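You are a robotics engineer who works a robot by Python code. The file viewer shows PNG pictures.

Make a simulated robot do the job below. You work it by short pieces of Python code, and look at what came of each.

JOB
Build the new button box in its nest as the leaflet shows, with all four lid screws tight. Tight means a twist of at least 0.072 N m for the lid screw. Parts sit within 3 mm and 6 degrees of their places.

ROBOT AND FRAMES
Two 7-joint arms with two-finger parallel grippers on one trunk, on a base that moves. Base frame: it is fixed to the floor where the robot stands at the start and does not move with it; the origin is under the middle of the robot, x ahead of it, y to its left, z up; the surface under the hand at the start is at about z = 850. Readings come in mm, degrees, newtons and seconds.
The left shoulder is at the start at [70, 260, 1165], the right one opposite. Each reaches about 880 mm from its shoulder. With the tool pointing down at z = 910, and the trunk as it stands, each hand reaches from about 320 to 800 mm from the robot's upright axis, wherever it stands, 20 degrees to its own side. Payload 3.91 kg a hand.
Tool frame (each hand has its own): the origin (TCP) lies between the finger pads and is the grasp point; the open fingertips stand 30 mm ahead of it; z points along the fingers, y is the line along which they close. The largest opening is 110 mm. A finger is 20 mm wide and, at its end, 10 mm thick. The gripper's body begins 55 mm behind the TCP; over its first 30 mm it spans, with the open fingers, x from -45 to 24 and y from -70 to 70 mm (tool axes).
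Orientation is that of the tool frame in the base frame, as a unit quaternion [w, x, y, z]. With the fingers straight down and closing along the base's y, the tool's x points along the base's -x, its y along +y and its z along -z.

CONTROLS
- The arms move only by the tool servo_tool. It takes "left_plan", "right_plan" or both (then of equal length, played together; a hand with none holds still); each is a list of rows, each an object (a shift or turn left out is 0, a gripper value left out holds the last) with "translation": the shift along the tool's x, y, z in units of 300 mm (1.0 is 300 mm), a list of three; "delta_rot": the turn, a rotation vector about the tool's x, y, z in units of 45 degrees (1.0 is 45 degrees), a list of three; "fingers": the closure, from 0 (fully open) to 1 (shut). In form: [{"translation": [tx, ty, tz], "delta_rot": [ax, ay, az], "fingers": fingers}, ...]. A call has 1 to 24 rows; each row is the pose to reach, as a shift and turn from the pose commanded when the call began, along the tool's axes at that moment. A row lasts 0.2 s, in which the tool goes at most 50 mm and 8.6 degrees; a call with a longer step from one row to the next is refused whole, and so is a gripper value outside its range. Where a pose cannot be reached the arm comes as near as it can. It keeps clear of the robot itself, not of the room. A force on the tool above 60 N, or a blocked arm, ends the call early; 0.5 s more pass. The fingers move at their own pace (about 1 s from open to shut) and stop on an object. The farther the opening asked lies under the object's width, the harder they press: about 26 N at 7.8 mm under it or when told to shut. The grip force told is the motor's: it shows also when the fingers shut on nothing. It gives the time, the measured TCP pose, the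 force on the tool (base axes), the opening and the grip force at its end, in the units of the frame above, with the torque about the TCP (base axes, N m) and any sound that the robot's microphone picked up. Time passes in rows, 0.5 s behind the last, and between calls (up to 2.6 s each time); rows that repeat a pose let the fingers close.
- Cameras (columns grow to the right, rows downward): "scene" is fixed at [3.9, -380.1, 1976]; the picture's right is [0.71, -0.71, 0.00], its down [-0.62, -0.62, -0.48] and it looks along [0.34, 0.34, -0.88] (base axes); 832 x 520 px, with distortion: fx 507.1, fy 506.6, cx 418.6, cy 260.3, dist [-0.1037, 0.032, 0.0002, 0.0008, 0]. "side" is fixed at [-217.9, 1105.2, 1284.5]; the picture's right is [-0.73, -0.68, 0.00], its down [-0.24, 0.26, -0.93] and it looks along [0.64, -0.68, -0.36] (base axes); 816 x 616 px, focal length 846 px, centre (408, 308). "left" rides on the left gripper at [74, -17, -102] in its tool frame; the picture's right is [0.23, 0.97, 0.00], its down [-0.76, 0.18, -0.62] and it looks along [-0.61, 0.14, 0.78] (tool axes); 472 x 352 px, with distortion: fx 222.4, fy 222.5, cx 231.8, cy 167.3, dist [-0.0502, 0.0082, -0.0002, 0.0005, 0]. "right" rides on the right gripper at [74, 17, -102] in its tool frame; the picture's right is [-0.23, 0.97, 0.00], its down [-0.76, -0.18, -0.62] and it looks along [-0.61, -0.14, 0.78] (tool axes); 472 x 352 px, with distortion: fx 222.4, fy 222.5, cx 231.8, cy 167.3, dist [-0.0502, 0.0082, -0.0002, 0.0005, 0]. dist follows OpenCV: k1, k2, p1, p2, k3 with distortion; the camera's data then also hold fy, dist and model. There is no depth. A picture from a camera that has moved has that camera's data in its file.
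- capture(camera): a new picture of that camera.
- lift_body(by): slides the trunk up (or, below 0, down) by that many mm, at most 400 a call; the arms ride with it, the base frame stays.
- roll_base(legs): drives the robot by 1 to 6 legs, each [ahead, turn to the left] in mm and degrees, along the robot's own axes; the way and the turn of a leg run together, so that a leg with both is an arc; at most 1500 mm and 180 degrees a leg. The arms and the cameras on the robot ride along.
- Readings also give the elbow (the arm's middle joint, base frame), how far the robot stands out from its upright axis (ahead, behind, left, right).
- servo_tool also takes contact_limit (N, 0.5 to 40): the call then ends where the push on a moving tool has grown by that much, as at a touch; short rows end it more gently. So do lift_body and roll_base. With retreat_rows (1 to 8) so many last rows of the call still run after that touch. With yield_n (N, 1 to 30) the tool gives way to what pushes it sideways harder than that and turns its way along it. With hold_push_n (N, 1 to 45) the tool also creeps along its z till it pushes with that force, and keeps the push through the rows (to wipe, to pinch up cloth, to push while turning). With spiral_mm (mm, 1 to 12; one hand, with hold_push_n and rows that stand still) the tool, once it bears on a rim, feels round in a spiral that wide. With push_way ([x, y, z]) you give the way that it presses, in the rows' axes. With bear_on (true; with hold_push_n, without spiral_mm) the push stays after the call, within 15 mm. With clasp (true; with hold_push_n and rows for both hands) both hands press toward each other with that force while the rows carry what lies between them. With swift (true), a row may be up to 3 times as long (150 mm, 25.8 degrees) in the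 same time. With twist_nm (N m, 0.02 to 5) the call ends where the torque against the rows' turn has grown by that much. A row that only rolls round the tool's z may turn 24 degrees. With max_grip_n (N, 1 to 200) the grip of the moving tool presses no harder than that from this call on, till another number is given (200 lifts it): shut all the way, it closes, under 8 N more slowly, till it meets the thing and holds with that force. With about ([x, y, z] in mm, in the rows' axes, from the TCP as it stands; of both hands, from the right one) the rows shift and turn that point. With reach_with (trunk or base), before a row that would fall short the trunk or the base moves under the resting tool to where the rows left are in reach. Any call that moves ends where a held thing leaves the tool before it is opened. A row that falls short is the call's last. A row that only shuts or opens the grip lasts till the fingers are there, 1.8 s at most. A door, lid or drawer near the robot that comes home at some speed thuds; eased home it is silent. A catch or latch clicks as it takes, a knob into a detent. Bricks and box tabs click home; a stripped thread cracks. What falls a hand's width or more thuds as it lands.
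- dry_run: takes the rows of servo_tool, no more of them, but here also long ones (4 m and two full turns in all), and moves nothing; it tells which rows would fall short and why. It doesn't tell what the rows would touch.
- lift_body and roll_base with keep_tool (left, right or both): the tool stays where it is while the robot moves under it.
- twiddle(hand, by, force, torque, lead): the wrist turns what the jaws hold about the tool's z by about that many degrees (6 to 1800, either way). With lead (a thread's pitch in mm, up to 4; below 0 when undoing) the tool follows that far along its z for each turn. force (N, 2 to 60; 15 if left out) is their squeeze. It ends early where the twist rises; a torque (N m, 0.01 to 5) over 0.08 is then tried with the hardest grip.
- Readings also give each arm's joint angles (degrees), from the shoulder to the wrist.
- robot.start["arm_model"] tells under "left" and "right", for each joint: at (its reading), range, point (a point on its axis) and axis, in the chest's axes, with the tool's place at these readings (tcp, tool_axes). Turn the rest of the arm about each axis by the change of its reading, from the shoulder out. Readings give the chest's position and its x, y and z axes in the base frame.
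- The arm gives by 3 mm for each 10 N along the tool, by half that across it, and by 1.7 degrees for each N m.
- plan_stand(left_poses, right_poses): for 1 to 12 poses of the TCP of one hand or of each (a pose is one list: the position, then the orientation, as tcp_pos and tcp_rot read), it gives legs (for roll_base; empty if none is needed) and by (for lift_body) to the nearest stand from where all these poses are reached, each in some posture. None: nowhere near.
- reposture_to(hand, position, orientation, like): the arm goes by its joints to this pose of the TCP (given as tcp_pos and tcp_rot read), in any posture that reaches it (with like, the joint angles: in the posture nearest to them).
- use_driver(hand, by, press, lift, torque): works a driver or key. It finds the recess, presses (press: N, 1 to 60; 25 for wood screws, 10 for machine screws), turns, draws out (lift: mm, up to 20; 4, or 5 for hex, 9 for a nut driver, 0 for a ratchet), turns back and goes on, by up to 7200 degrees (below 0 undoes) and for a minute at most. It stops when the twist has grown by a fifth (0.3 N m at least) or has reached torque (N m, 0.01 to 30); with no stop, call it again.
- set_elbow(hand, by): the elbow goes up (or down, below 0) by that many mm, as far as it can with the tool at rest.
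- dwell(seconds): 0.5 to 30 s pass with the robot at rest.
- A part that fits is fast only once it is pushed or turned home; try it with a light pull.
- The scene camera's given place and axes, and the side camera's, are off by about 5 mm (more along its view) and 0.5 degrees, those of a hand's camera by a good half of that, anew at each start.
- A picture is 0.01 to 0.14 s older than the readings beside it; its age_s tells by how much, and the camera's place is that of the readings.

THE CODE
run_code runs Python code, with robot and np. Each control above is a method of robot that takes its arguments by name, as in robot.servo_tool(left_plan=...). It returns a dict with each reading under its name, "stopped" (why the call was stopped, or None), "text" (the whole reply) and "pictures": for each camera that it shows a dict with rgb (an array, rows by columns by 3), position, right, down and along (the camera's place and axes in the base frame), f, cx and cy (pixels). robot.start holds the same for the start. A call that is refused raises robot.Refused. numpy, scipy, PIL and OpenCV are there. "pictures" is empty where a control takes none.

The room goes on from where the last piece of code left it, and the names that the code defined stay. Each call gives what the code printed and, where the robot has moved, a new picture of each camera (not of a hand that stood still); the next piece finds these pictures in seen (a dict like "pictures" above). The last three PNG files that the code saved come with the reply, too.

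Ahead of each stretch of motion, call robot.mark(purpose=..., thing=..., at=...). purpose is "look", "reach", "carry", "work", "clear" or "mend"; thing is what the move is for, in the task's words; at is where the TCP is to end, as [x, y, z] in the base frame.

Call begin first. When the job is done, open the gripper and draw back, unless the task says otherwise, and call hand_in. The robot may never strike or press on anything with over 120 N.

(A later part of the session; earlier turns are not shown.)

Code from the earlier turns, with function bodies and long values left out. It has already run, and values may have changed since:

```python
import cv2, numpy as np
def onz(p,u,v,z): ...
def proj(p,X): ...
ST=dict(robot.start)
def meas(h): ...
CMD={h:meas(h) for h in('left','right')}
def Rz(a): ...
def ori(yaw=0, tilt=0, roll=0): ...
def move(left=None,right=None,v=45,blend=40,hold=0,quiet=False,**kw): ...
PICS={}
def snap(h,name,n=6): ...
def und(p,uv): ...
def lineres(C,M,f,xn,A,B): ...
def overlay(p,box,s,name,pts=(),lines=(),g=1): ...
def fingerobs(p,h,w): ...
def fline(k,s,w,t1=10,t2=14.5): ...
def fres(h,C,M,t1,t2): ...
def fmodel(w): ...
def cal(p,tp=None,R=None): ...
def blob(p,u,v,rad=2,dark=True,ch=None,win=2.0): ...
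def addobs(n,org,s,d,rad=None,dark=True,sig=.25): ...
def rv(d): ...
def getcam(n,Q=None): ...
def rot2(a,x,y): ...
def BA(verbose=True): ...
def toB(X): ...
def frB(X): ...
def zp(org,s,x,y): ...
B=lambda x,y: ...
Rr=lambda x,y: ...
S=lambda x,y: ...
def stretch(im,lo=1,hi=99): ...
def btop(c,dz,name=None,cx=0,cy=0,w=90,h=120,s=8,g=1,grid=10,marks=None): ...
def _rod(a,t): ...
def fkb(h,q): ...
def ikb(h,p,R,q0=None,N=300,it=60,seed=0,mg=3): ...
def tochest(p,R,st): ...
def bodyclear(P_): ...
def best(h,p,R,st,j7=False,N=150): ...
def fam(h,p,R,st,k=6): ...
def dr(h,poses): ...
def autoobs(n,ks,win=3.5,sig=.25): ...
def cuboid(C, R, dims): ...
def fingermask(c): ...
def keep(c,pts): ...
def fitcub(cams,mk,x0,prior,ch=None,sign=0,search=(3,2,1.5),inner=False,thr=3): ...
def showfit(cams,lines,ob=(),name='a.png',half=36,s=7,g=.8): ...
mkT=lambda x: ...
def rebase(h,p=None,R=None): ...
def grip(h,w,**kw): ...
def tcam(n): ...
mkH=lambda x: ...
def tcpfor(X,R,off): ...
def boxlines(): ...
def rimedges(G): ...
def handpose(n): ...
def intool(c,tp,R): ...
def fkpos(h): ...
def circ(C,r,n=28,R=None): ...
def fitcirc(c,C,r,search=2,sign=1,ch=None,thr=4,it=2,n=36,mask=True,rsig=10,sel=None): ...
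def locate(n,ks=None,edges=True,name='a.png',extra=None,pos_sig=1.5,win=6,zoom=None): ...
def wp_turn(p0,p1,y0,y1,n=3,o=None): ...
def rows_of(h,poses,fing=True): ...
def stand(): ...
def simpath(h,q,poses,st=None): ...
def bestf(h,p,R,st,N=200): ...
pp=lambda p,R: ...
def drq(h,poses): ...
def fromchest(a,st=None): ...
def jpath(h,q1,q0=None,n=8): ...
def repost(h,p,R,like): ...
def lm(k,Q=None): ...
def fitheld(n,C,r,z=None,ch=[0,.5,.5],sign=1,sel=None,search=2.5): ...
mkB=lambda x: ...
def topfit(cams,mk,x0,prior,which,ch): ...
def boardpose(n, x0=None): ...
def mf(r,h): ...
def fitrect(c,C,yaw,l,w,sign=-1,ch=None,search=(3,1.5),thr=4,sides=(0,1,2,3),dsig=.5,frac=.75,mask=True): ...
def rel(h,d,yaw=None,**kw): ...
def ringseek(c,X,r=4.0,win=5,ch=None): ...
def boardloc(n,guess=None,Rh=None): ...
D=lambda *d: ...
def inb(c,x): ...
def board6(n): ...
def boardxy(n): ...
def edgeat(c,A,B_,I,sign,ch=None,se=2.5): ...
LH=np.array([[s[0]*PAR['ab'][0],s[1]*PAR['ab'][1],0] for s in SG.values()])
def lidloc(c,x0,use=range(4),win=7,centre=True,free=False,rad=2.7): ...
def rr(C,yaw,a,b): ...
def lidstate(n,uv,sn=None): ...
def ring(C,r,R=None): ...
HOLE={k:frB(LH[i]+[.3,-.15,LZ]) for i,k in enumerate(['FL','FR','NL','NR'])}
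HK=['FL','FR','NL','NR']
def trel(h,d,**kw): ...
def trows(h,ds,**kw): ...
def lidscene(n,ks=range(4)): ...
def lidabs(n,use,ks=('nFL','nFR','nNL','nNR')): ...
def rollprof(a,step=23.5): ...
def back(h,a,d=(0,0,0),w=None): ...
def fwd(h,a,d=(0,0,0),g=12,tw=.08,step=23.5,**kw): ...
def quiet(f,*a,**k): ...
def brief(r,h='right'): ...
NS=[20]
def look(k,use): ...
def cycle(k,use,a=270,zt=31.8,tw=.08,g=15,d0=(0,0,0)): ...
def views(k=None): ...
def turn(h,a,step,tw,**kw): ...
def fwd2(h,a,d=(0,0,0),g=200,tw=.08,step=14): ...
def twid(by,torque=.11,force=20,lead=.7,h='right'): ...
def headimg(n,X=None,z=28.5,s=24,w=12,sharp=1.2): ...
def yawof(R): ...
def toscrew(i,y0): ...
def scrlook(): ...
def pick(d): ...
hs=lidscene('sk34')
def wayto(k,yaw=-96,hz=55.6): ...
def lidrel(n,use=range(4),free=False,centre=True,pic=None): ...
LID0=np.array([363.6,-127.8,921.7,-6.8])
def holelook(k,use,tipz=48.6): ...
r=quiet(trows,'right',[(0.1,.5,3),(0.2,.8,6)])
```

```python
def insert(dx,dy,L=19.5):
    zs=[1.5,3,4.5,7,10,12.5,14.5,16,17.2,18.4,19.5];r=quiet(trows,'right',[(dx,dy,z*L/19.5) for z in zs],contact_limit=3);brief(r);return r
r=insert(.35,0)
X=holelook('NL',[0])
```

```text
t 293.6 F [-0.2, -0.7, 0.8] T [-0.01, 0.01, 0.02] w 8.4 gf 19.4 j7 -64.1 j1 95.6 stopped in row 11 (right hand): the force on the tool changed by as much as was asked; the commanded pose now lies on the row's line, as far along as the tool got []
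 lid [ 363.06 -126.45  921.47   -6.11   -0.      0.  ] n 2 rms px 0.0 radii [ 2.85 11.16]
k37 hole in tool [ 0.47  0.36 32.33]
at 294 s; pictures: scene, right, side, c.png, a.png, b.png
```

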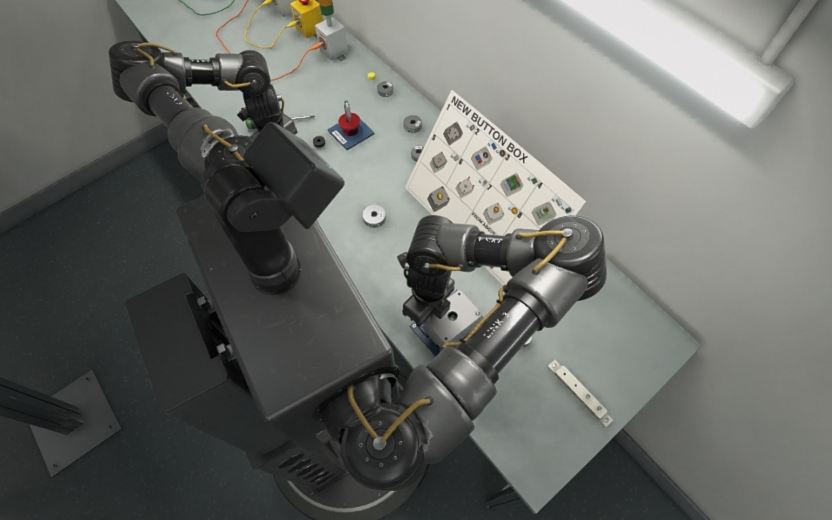

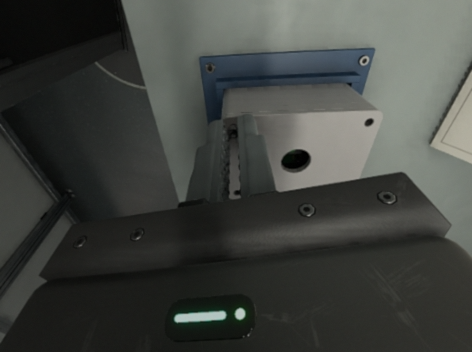

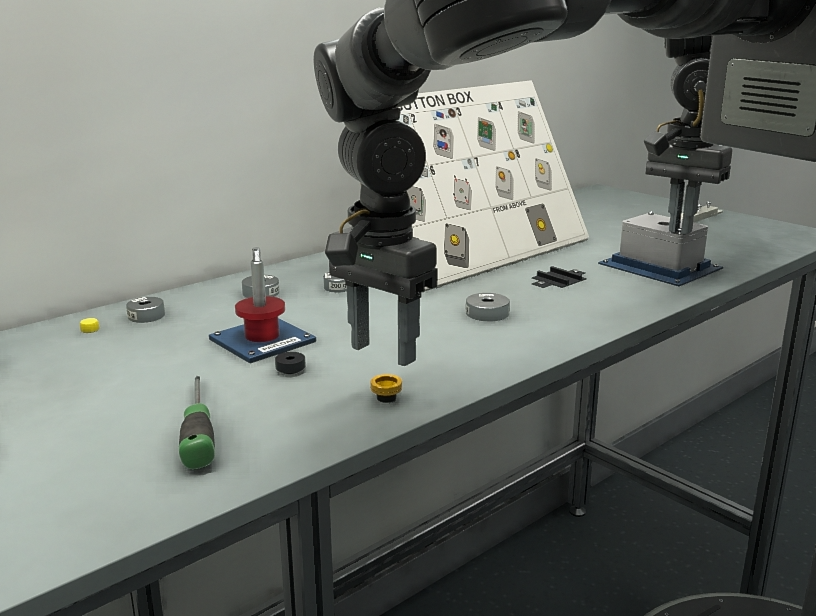

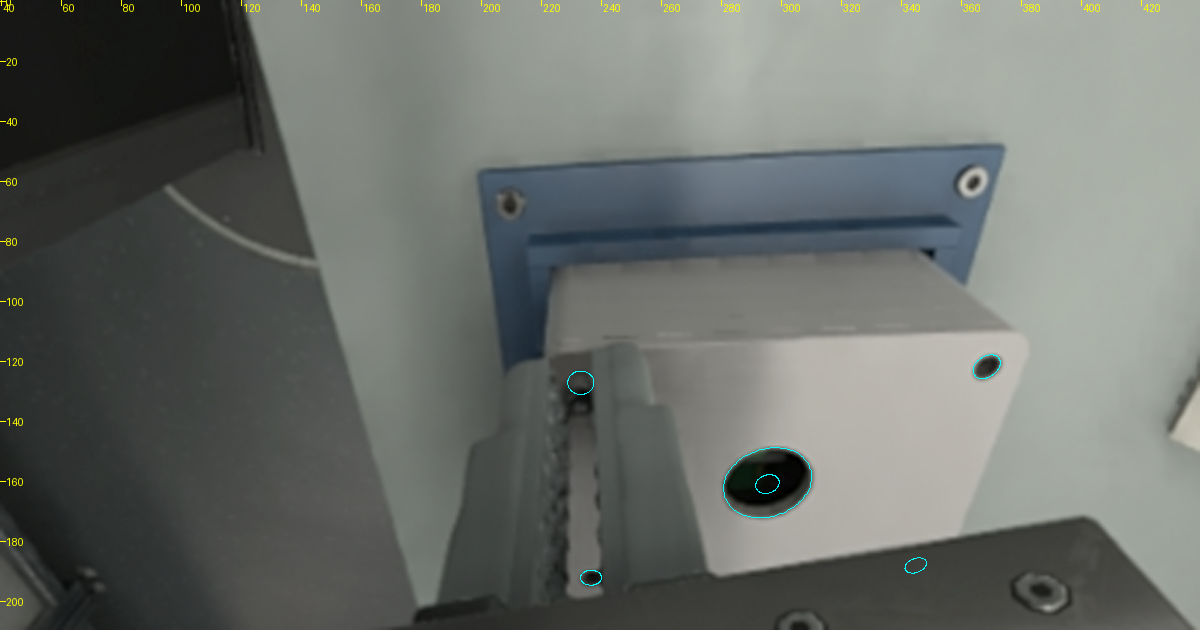

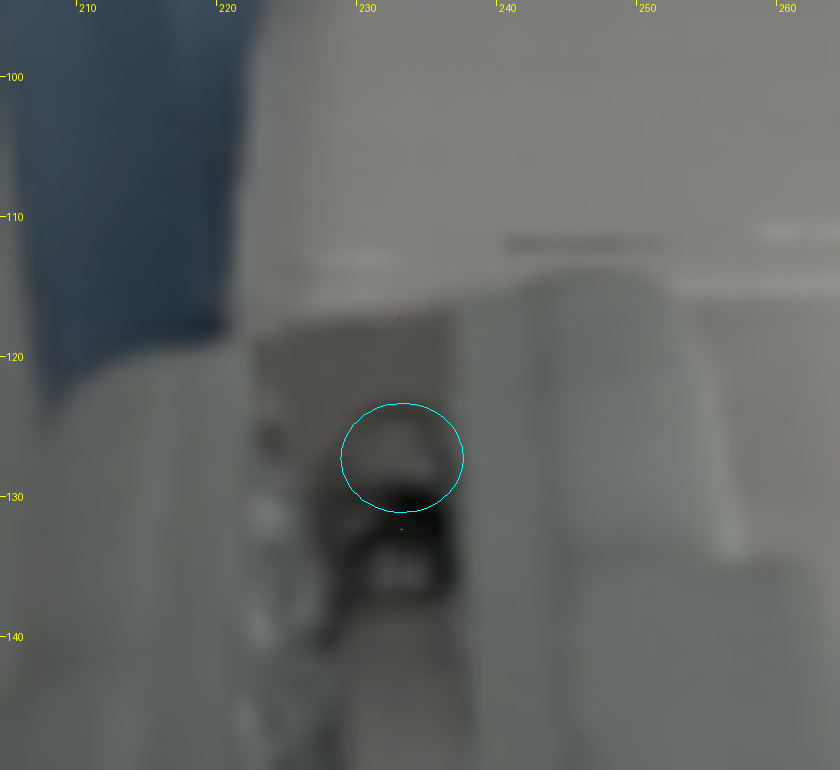

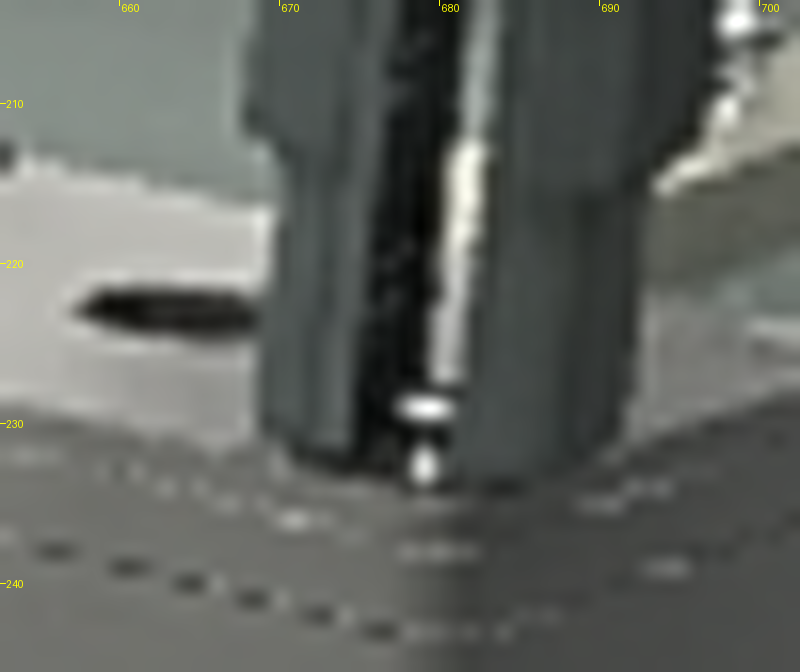

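```python
def start(a):
    robot.mark(purpose='work',thing='lid screw',at=meas('right')[0].tolist())
    r=quiet(trows,'right',[(0,0,0,x) for x in rollprof(a,21)],hold_push_n=3,twist_nm=.16);brief(r);return r
r=start(215)
X=holelook('NL',[0,3])
```

```text
t 296.5 F [0.2, -1.1, 4.2] T [-0.01, 0.03, -0.03] w 8.4 gf 18.9 j7 150.8 j1 90.0  []
 lid [ 363.01 -126.37  921.29   -6.12   -0.01    0.02] n 3 rms px 0.04 radii [ 2.6   2.86 11.11]
k38 hole in tool [-0.48  0.05 32.  ]
at 297 s; pictures: scene, right, side, c.png, a.png, b.png
```

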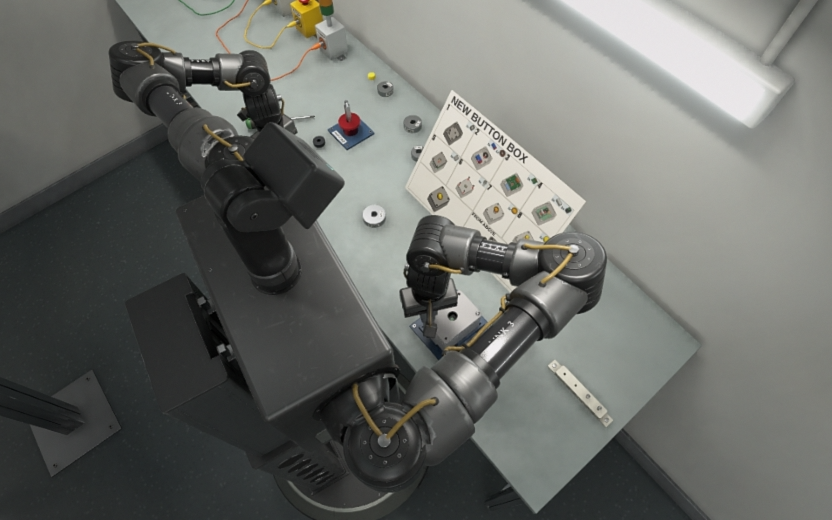

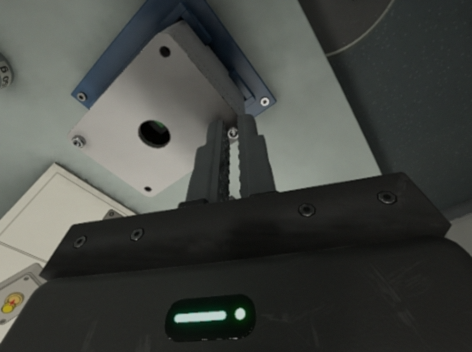

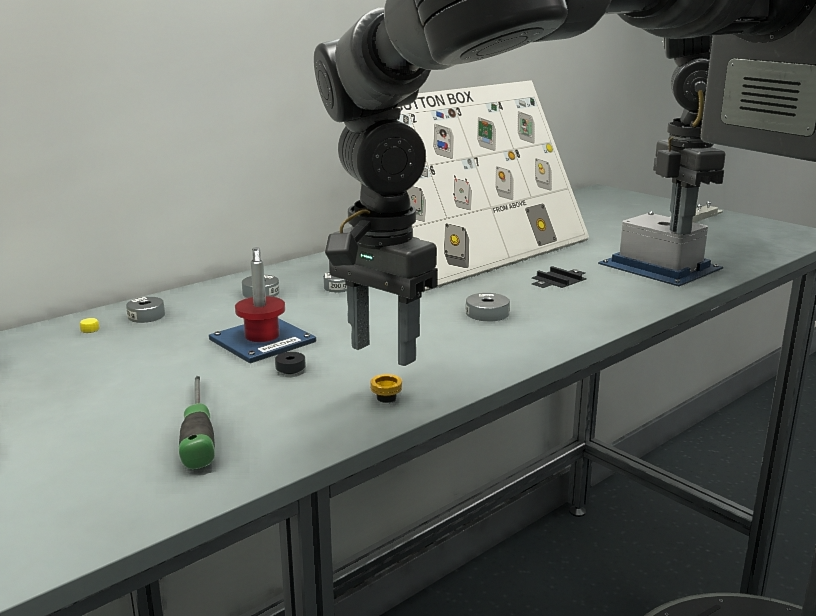

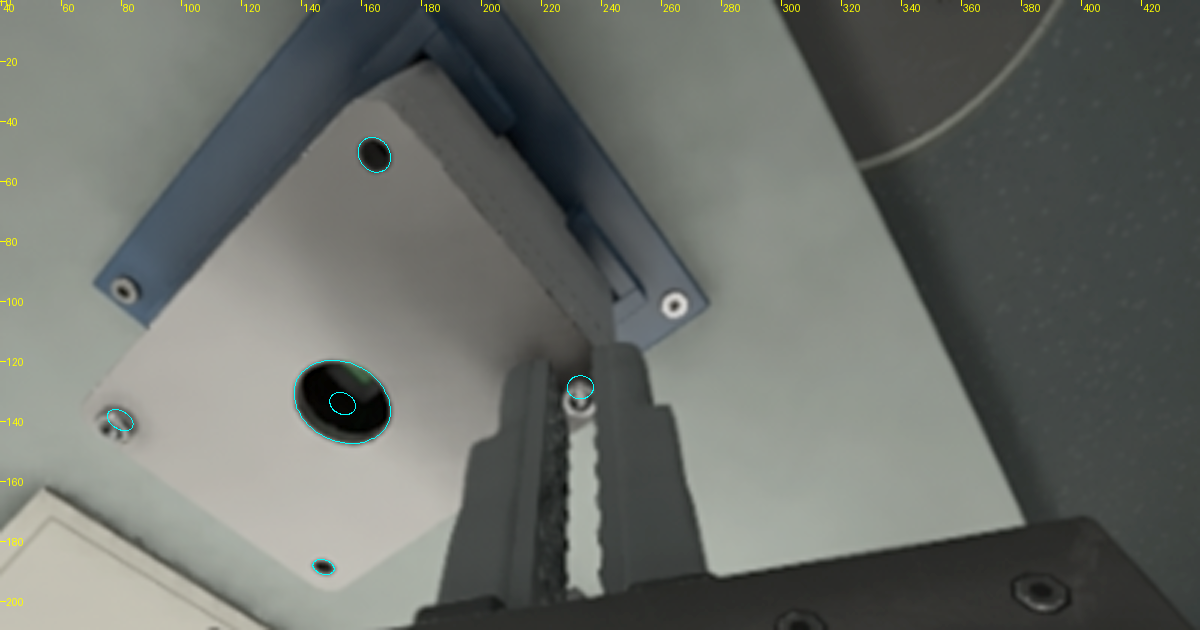

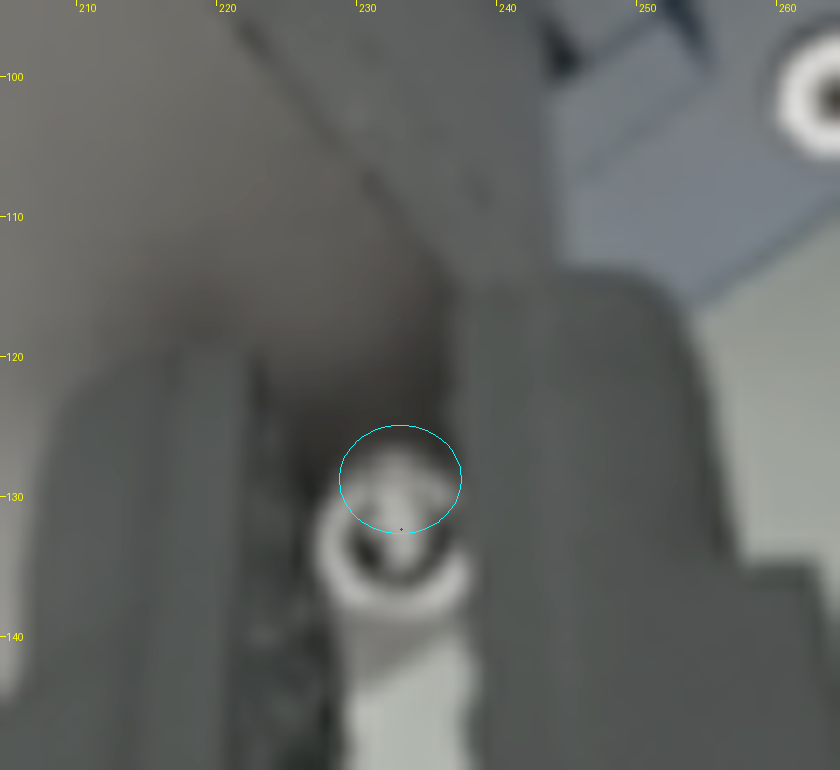

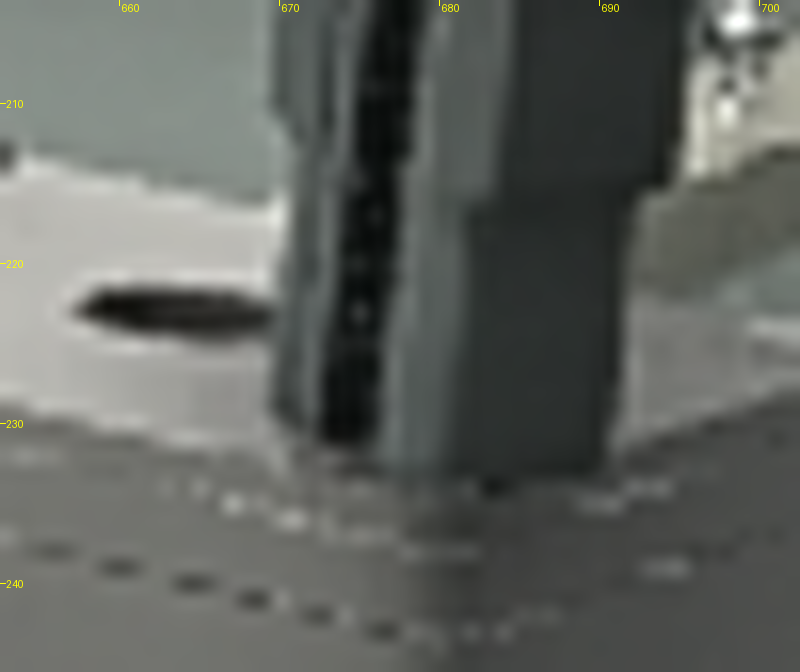

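```python
def pullcheck(k,use):
    f=ST['right_contact_force'][2];z=-(max(f,2)*.3+1.2);r=quiet(trows,'right',[(0,0,z*.6),(0,0,z)]);brief(r);return look(k,use)
pullcheck('NL',[0,3])
```

```text
t 297.4 F [-0.1, -0.5, -2.1] T [0.06, -0.01, -0.05] w 8.4 gf 18.8 j7 151.1 j1 93.0  []
   k39 hole [-0.59 -0.06 32.73]
at 297 s; pictures: scene, side
```

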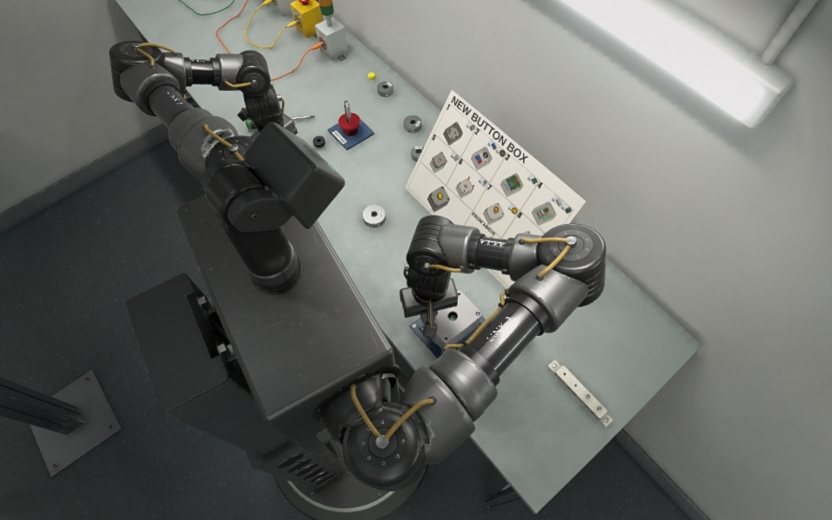

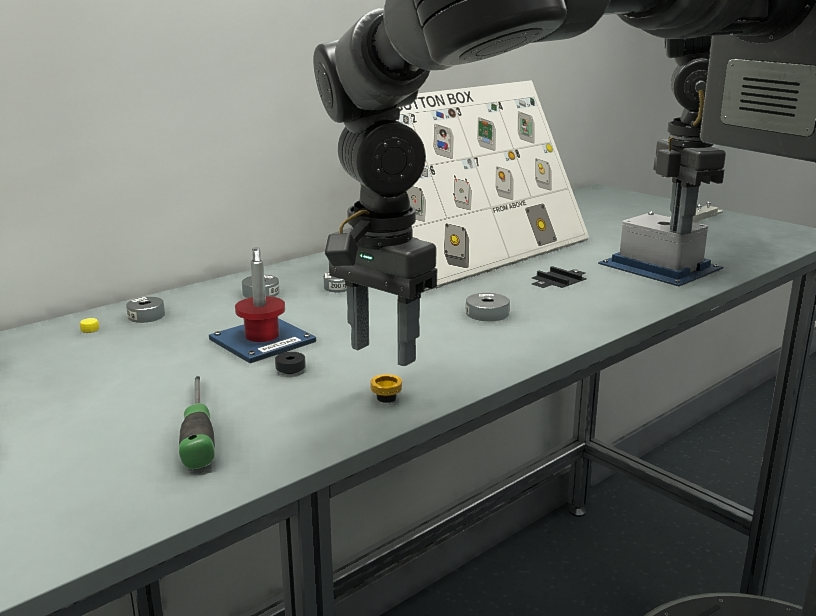

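```python
r=toscrew(2,-301)
n,ct,z=scrlook();quiet(snap,'scene','s'+n,10);hs=lidscene('s'+n);print(hs)
quiet(snap,'side','e'+n,6);overlay(getcam('e'+n),(610,200,720,280),8,'b.png');0
```

```text
t 298.0 F [-0.5, 0.0, 0.2] T [0.0, 0.03, -0.03] w 22.1 gf 0.0 j7 151.0 j1 93.1  ['right_mean force: [0.01, -0.63, -1.2]']
t 304.5 stopped: None
  right pos [ 453.5 -455.   903.3] err [ 2.8 -0.1 -1.7] rerr [ 0.17  0.15 -0.  ] F [0.4, 0.1, -0.4] T [-0.02, -0.04, -0.03] w 22.1 gf 0.2 
    J [95.1, 39.5, -124.7, 98.5, -58.3, -0.3, -130.8]
  > right joints allow a turn about the tool's z of: [310.0, -40.0]
k40 z 28.391190172614188 [ 452.58 -456.75  903.48]
[[ 0.65  0.11]
 [-0.65  2.91]
 [-1.53 -2.07]
 [ 0.32  1.01]]
at 305 s; pictures: scene, right, side, a.png, b.png
```

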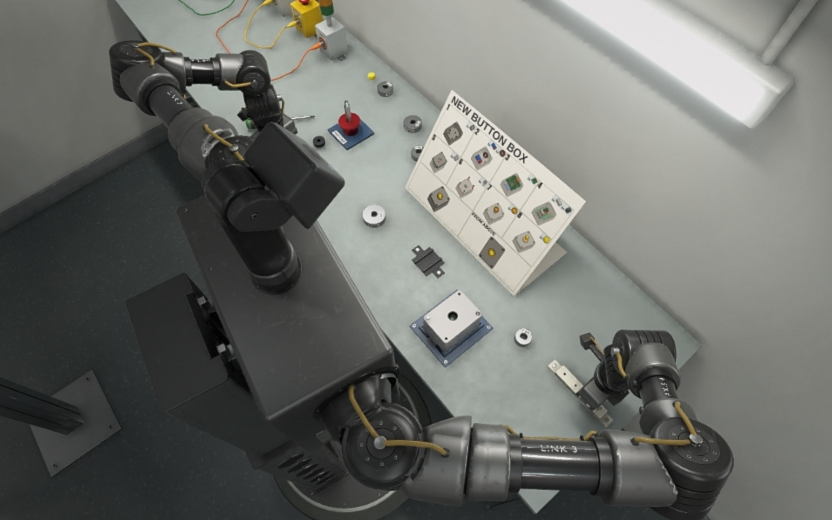

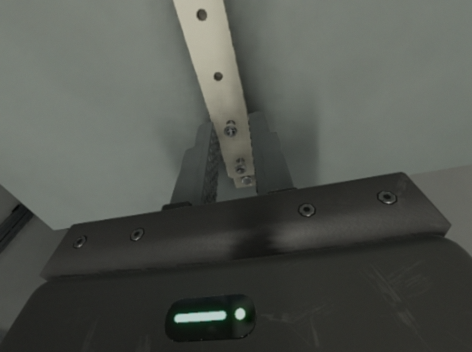

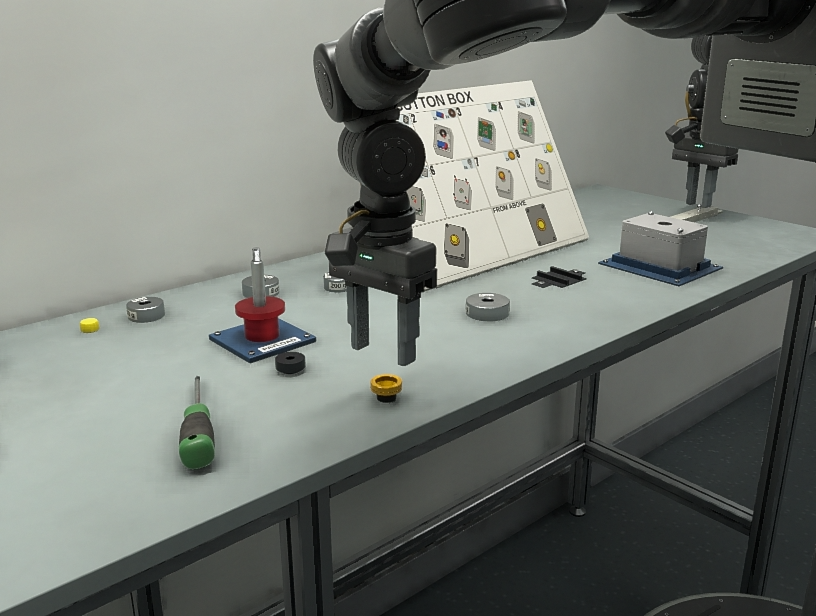

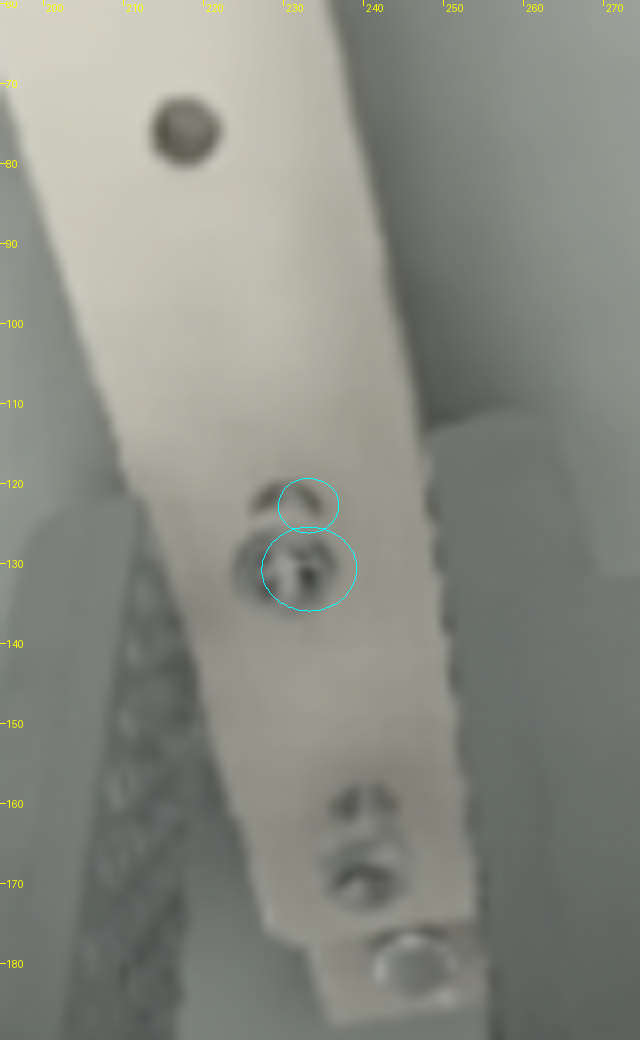

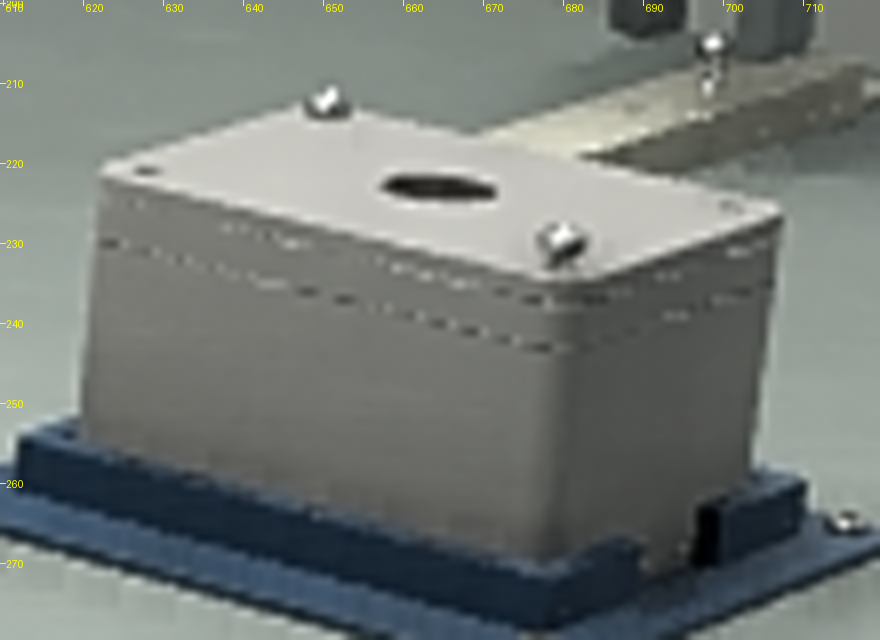

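```python
for zz in (27.5,28.4,29.3): print(zz,onz(ct,230.2,131.2,zz),onz(ct,230.4,123.3,zz+11.5),onz(ct,217.8,76,zz+11.5),onz(ct,240,160.7,zz+11.5))
n,ct,z=pick((-.1,-1.6,1.7))
```

```text
27.5 [ 0.64 -1.73 27.5 ] [ 0.52 -1.68 39.  ] [34.1  -1.75 39.  ] [-33.48  -1.86  39.  ]
28.4 [ 0.14 -1.85 28.4 ] [ 0.07 -1.79 39.9 ] [33.86 -1.87 39.9 ] [-34.15  -1.98  39.9 ]
29.3 [-0.35 -1.97 29.3 ] [-0.38 -1.9  40.8 ] [33.62 -1.98 40.8 ] [-34.82  -2.09  40.8 ]
  t 305.4 F [-0.2, 0.2, 1.3] T [-0.04, 0.01, -0.02] w 8.4 gf 12.0 j7 -130.8 j1 94.9  []
k41 z 26.896794286176146 [ 450.86 -457.37  901.59]
at 305 s; pictures: scene, right, side, a.png
```

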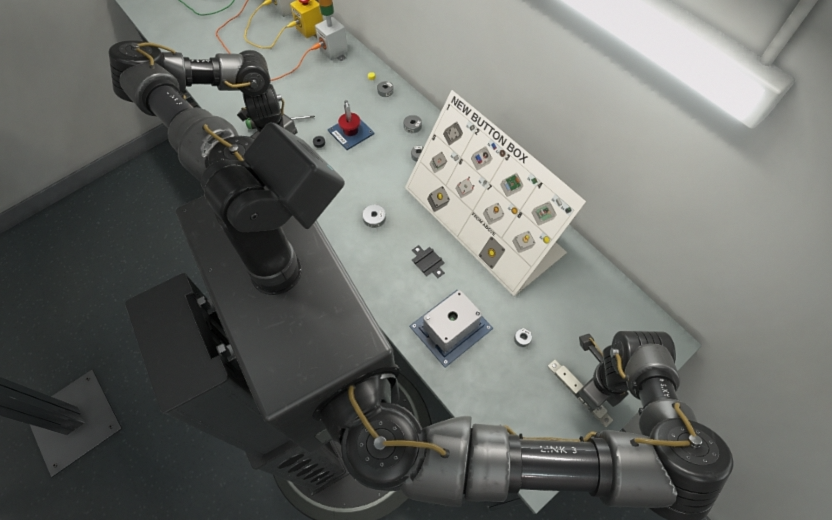

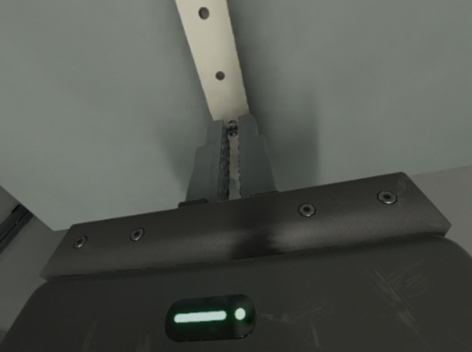

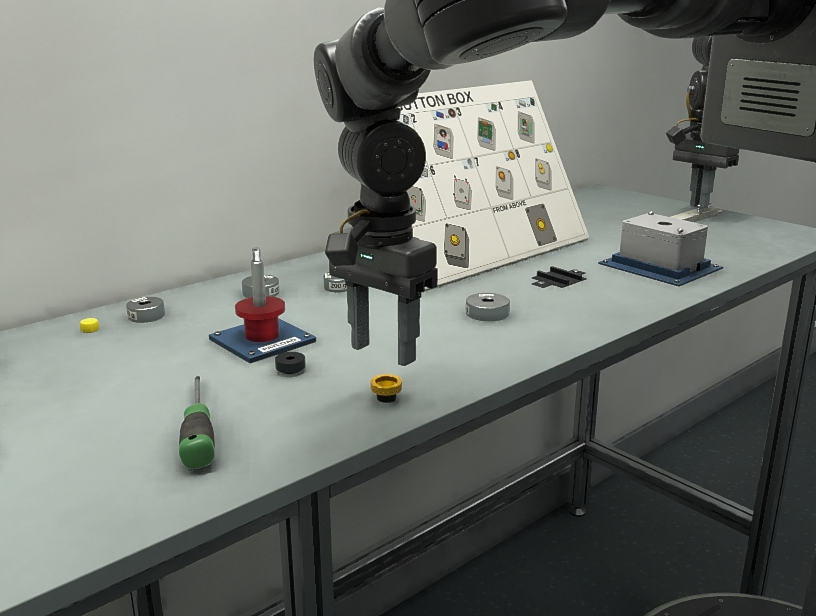

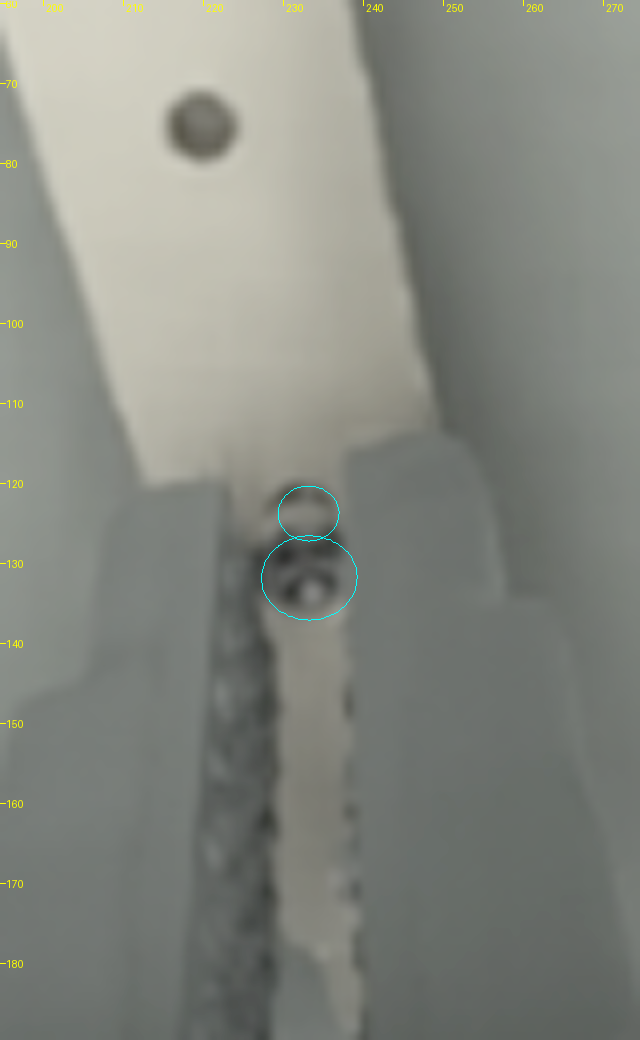

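```python
LID0=np.array([363.6,-127.4,921.6,-6.15])
for i,k in enumerate(HK): HOLE[k]=LID0[:3]+Rz(LID0[3]).apply(LH[i])
W=wayto('FL',-56);print(drq('right',W))
robot.mark(purpose='carry',thing='lid screw',at=(HOLE['FL']+[0,0,33]).tolist())
r=move(right=W,v=38,blend=22)
X=holelook('FL',[0,3])
```

```text
every row is in reach
t 308.4 stopped: None
  right pos [ 412.9 -101.6  975.1] err [-0.03 -0.2  -2.1 ] rerr [ 0.05 -0.16  0.05] F [-0.6, 0.3, -0.1] T [-0.01, 0.03, -0.01] w 8.1 gf 19.0 
    J [99.7, -4.2, -111.2, 112.7, -66.1, 0.7, -113.2]
  > right joints allow a turn about the tool's z of: [280.0, -60.0]
 lid [ 364.09 -126.83  921.16   -6.01   -0.01    0.01] n 3 rms px 0.07 radii [ 2.93  2.89 11.22]
k42 hole in tool [ 0.53  0.73 53.96]
at 308 s; pictures: scene, right, side, c.png, a.png, b.png
```

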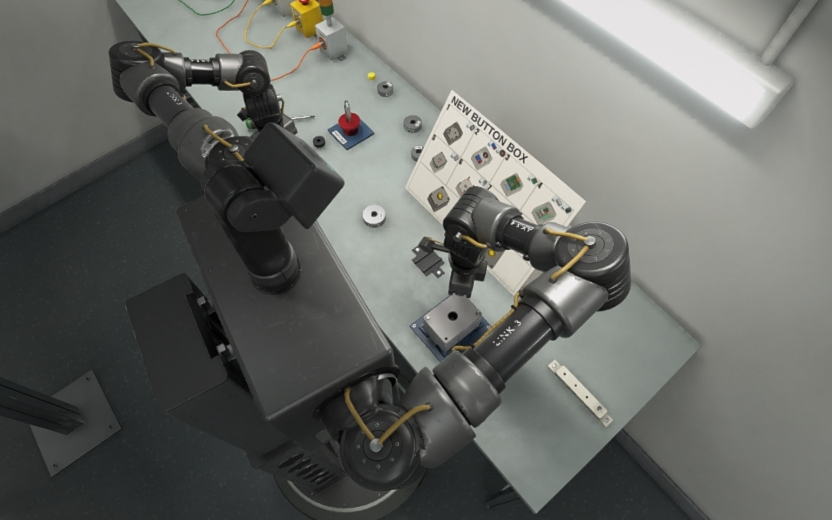

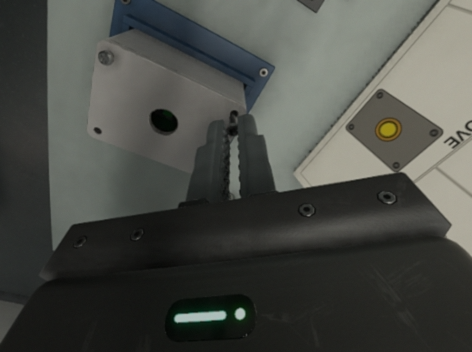

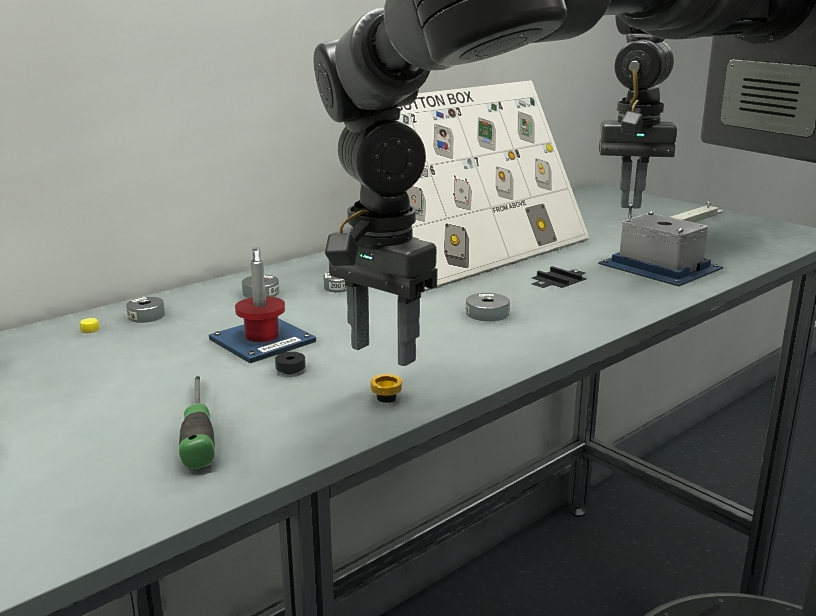

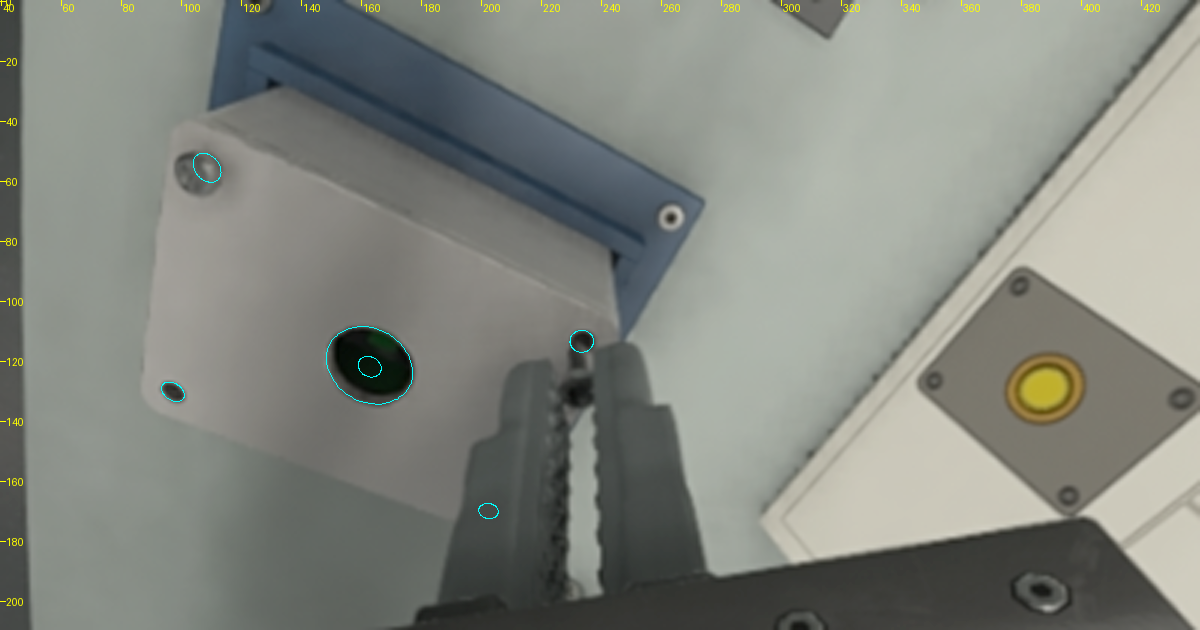

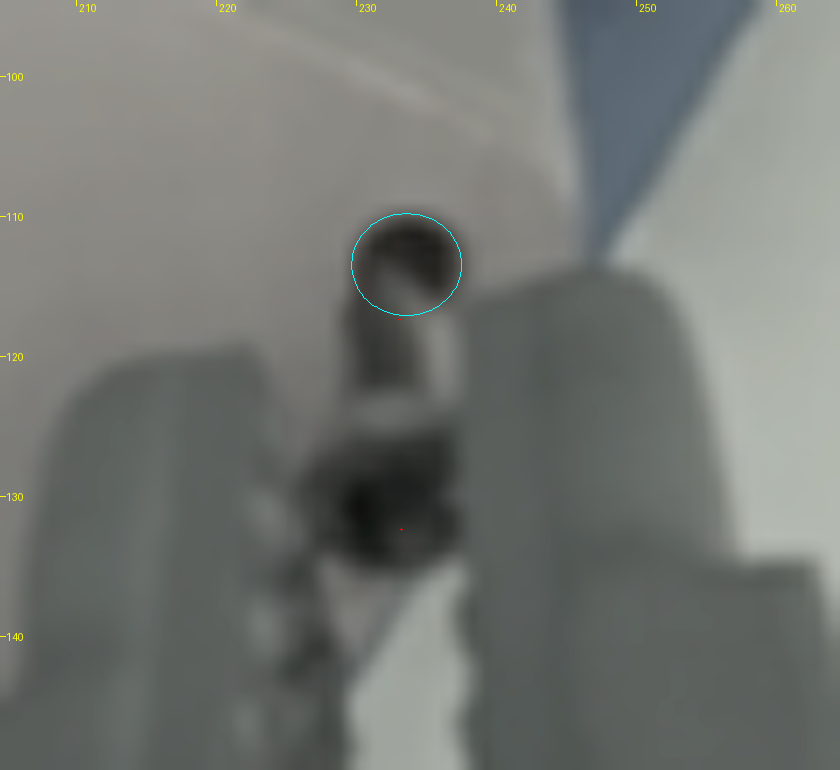

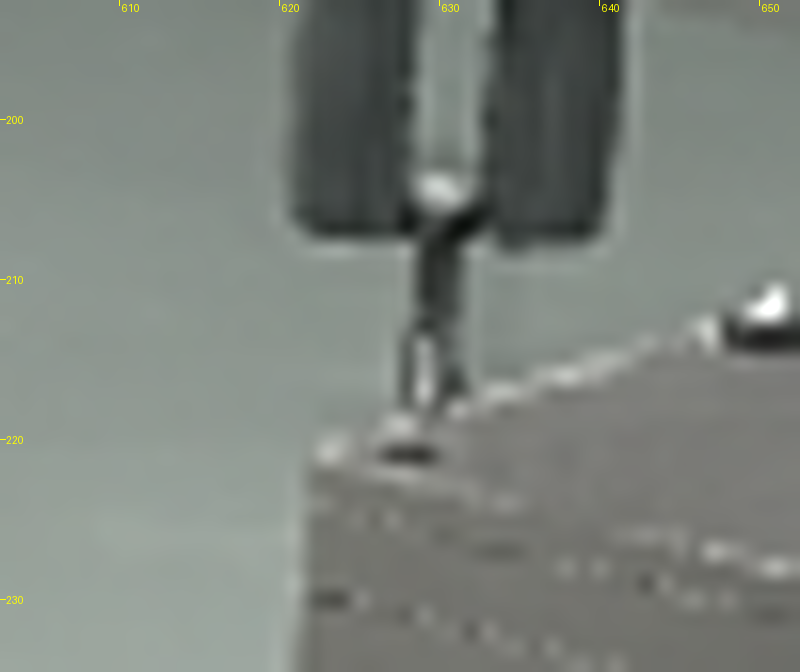

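```python
X0=X.copy();Xa=quiet(lidrel,'k42',use=[3])[0]['FL']
r=quiet(trows,'right',[(0,.55,1.5),(0,.9,3.2)]);brief(r)
X=holelook('FL',[3]);X=X-Xa+X0;d=X[:2]-[.6,-.25];print(X,d)
if np.hypot(*d)<.7:
    r=insert(*(d*.7),L=19.5);X=holelook('FL',[3])
```

```text
t 309.2 F [0.0, -0.9, -0.2] T [0.01, 0.01, 0.0] w 8.1 gf 18.9 j7 -113.4 j1 99.4  []
 lid [ 364.01 -126.58  921.26   -5.95    0.     -0.  ] n 2 rms px 0.0 radii [ 2.74 11.1 ]
k43 hole in tool [ 0.54 -0.34 50.94]
[ 0.71 -0.41 51.1 ] [ 0.11 -0.16]
  t 312.0 F [0.0, -1.3, 0.4] T [-0.05, 0.01, -0.01] w 8.0 gf 18.7 j7 -114.6 j1 97.5 stopped in row 11 (right hand): the force on the tool changed by as much as was asked; the commanded pose now lies on the row's line, as far along as the tool got []
 lid [ 364.44 -129.03  920.61   -6.16    0.     -0.  ] n 2 rms px 0.0 radii [ 2.74 11.27]
k44 hole in tool [-0.53 -0.71 35.29]
at 312 s; pictures: scene, right, side, c.png, a.png, b.png
```

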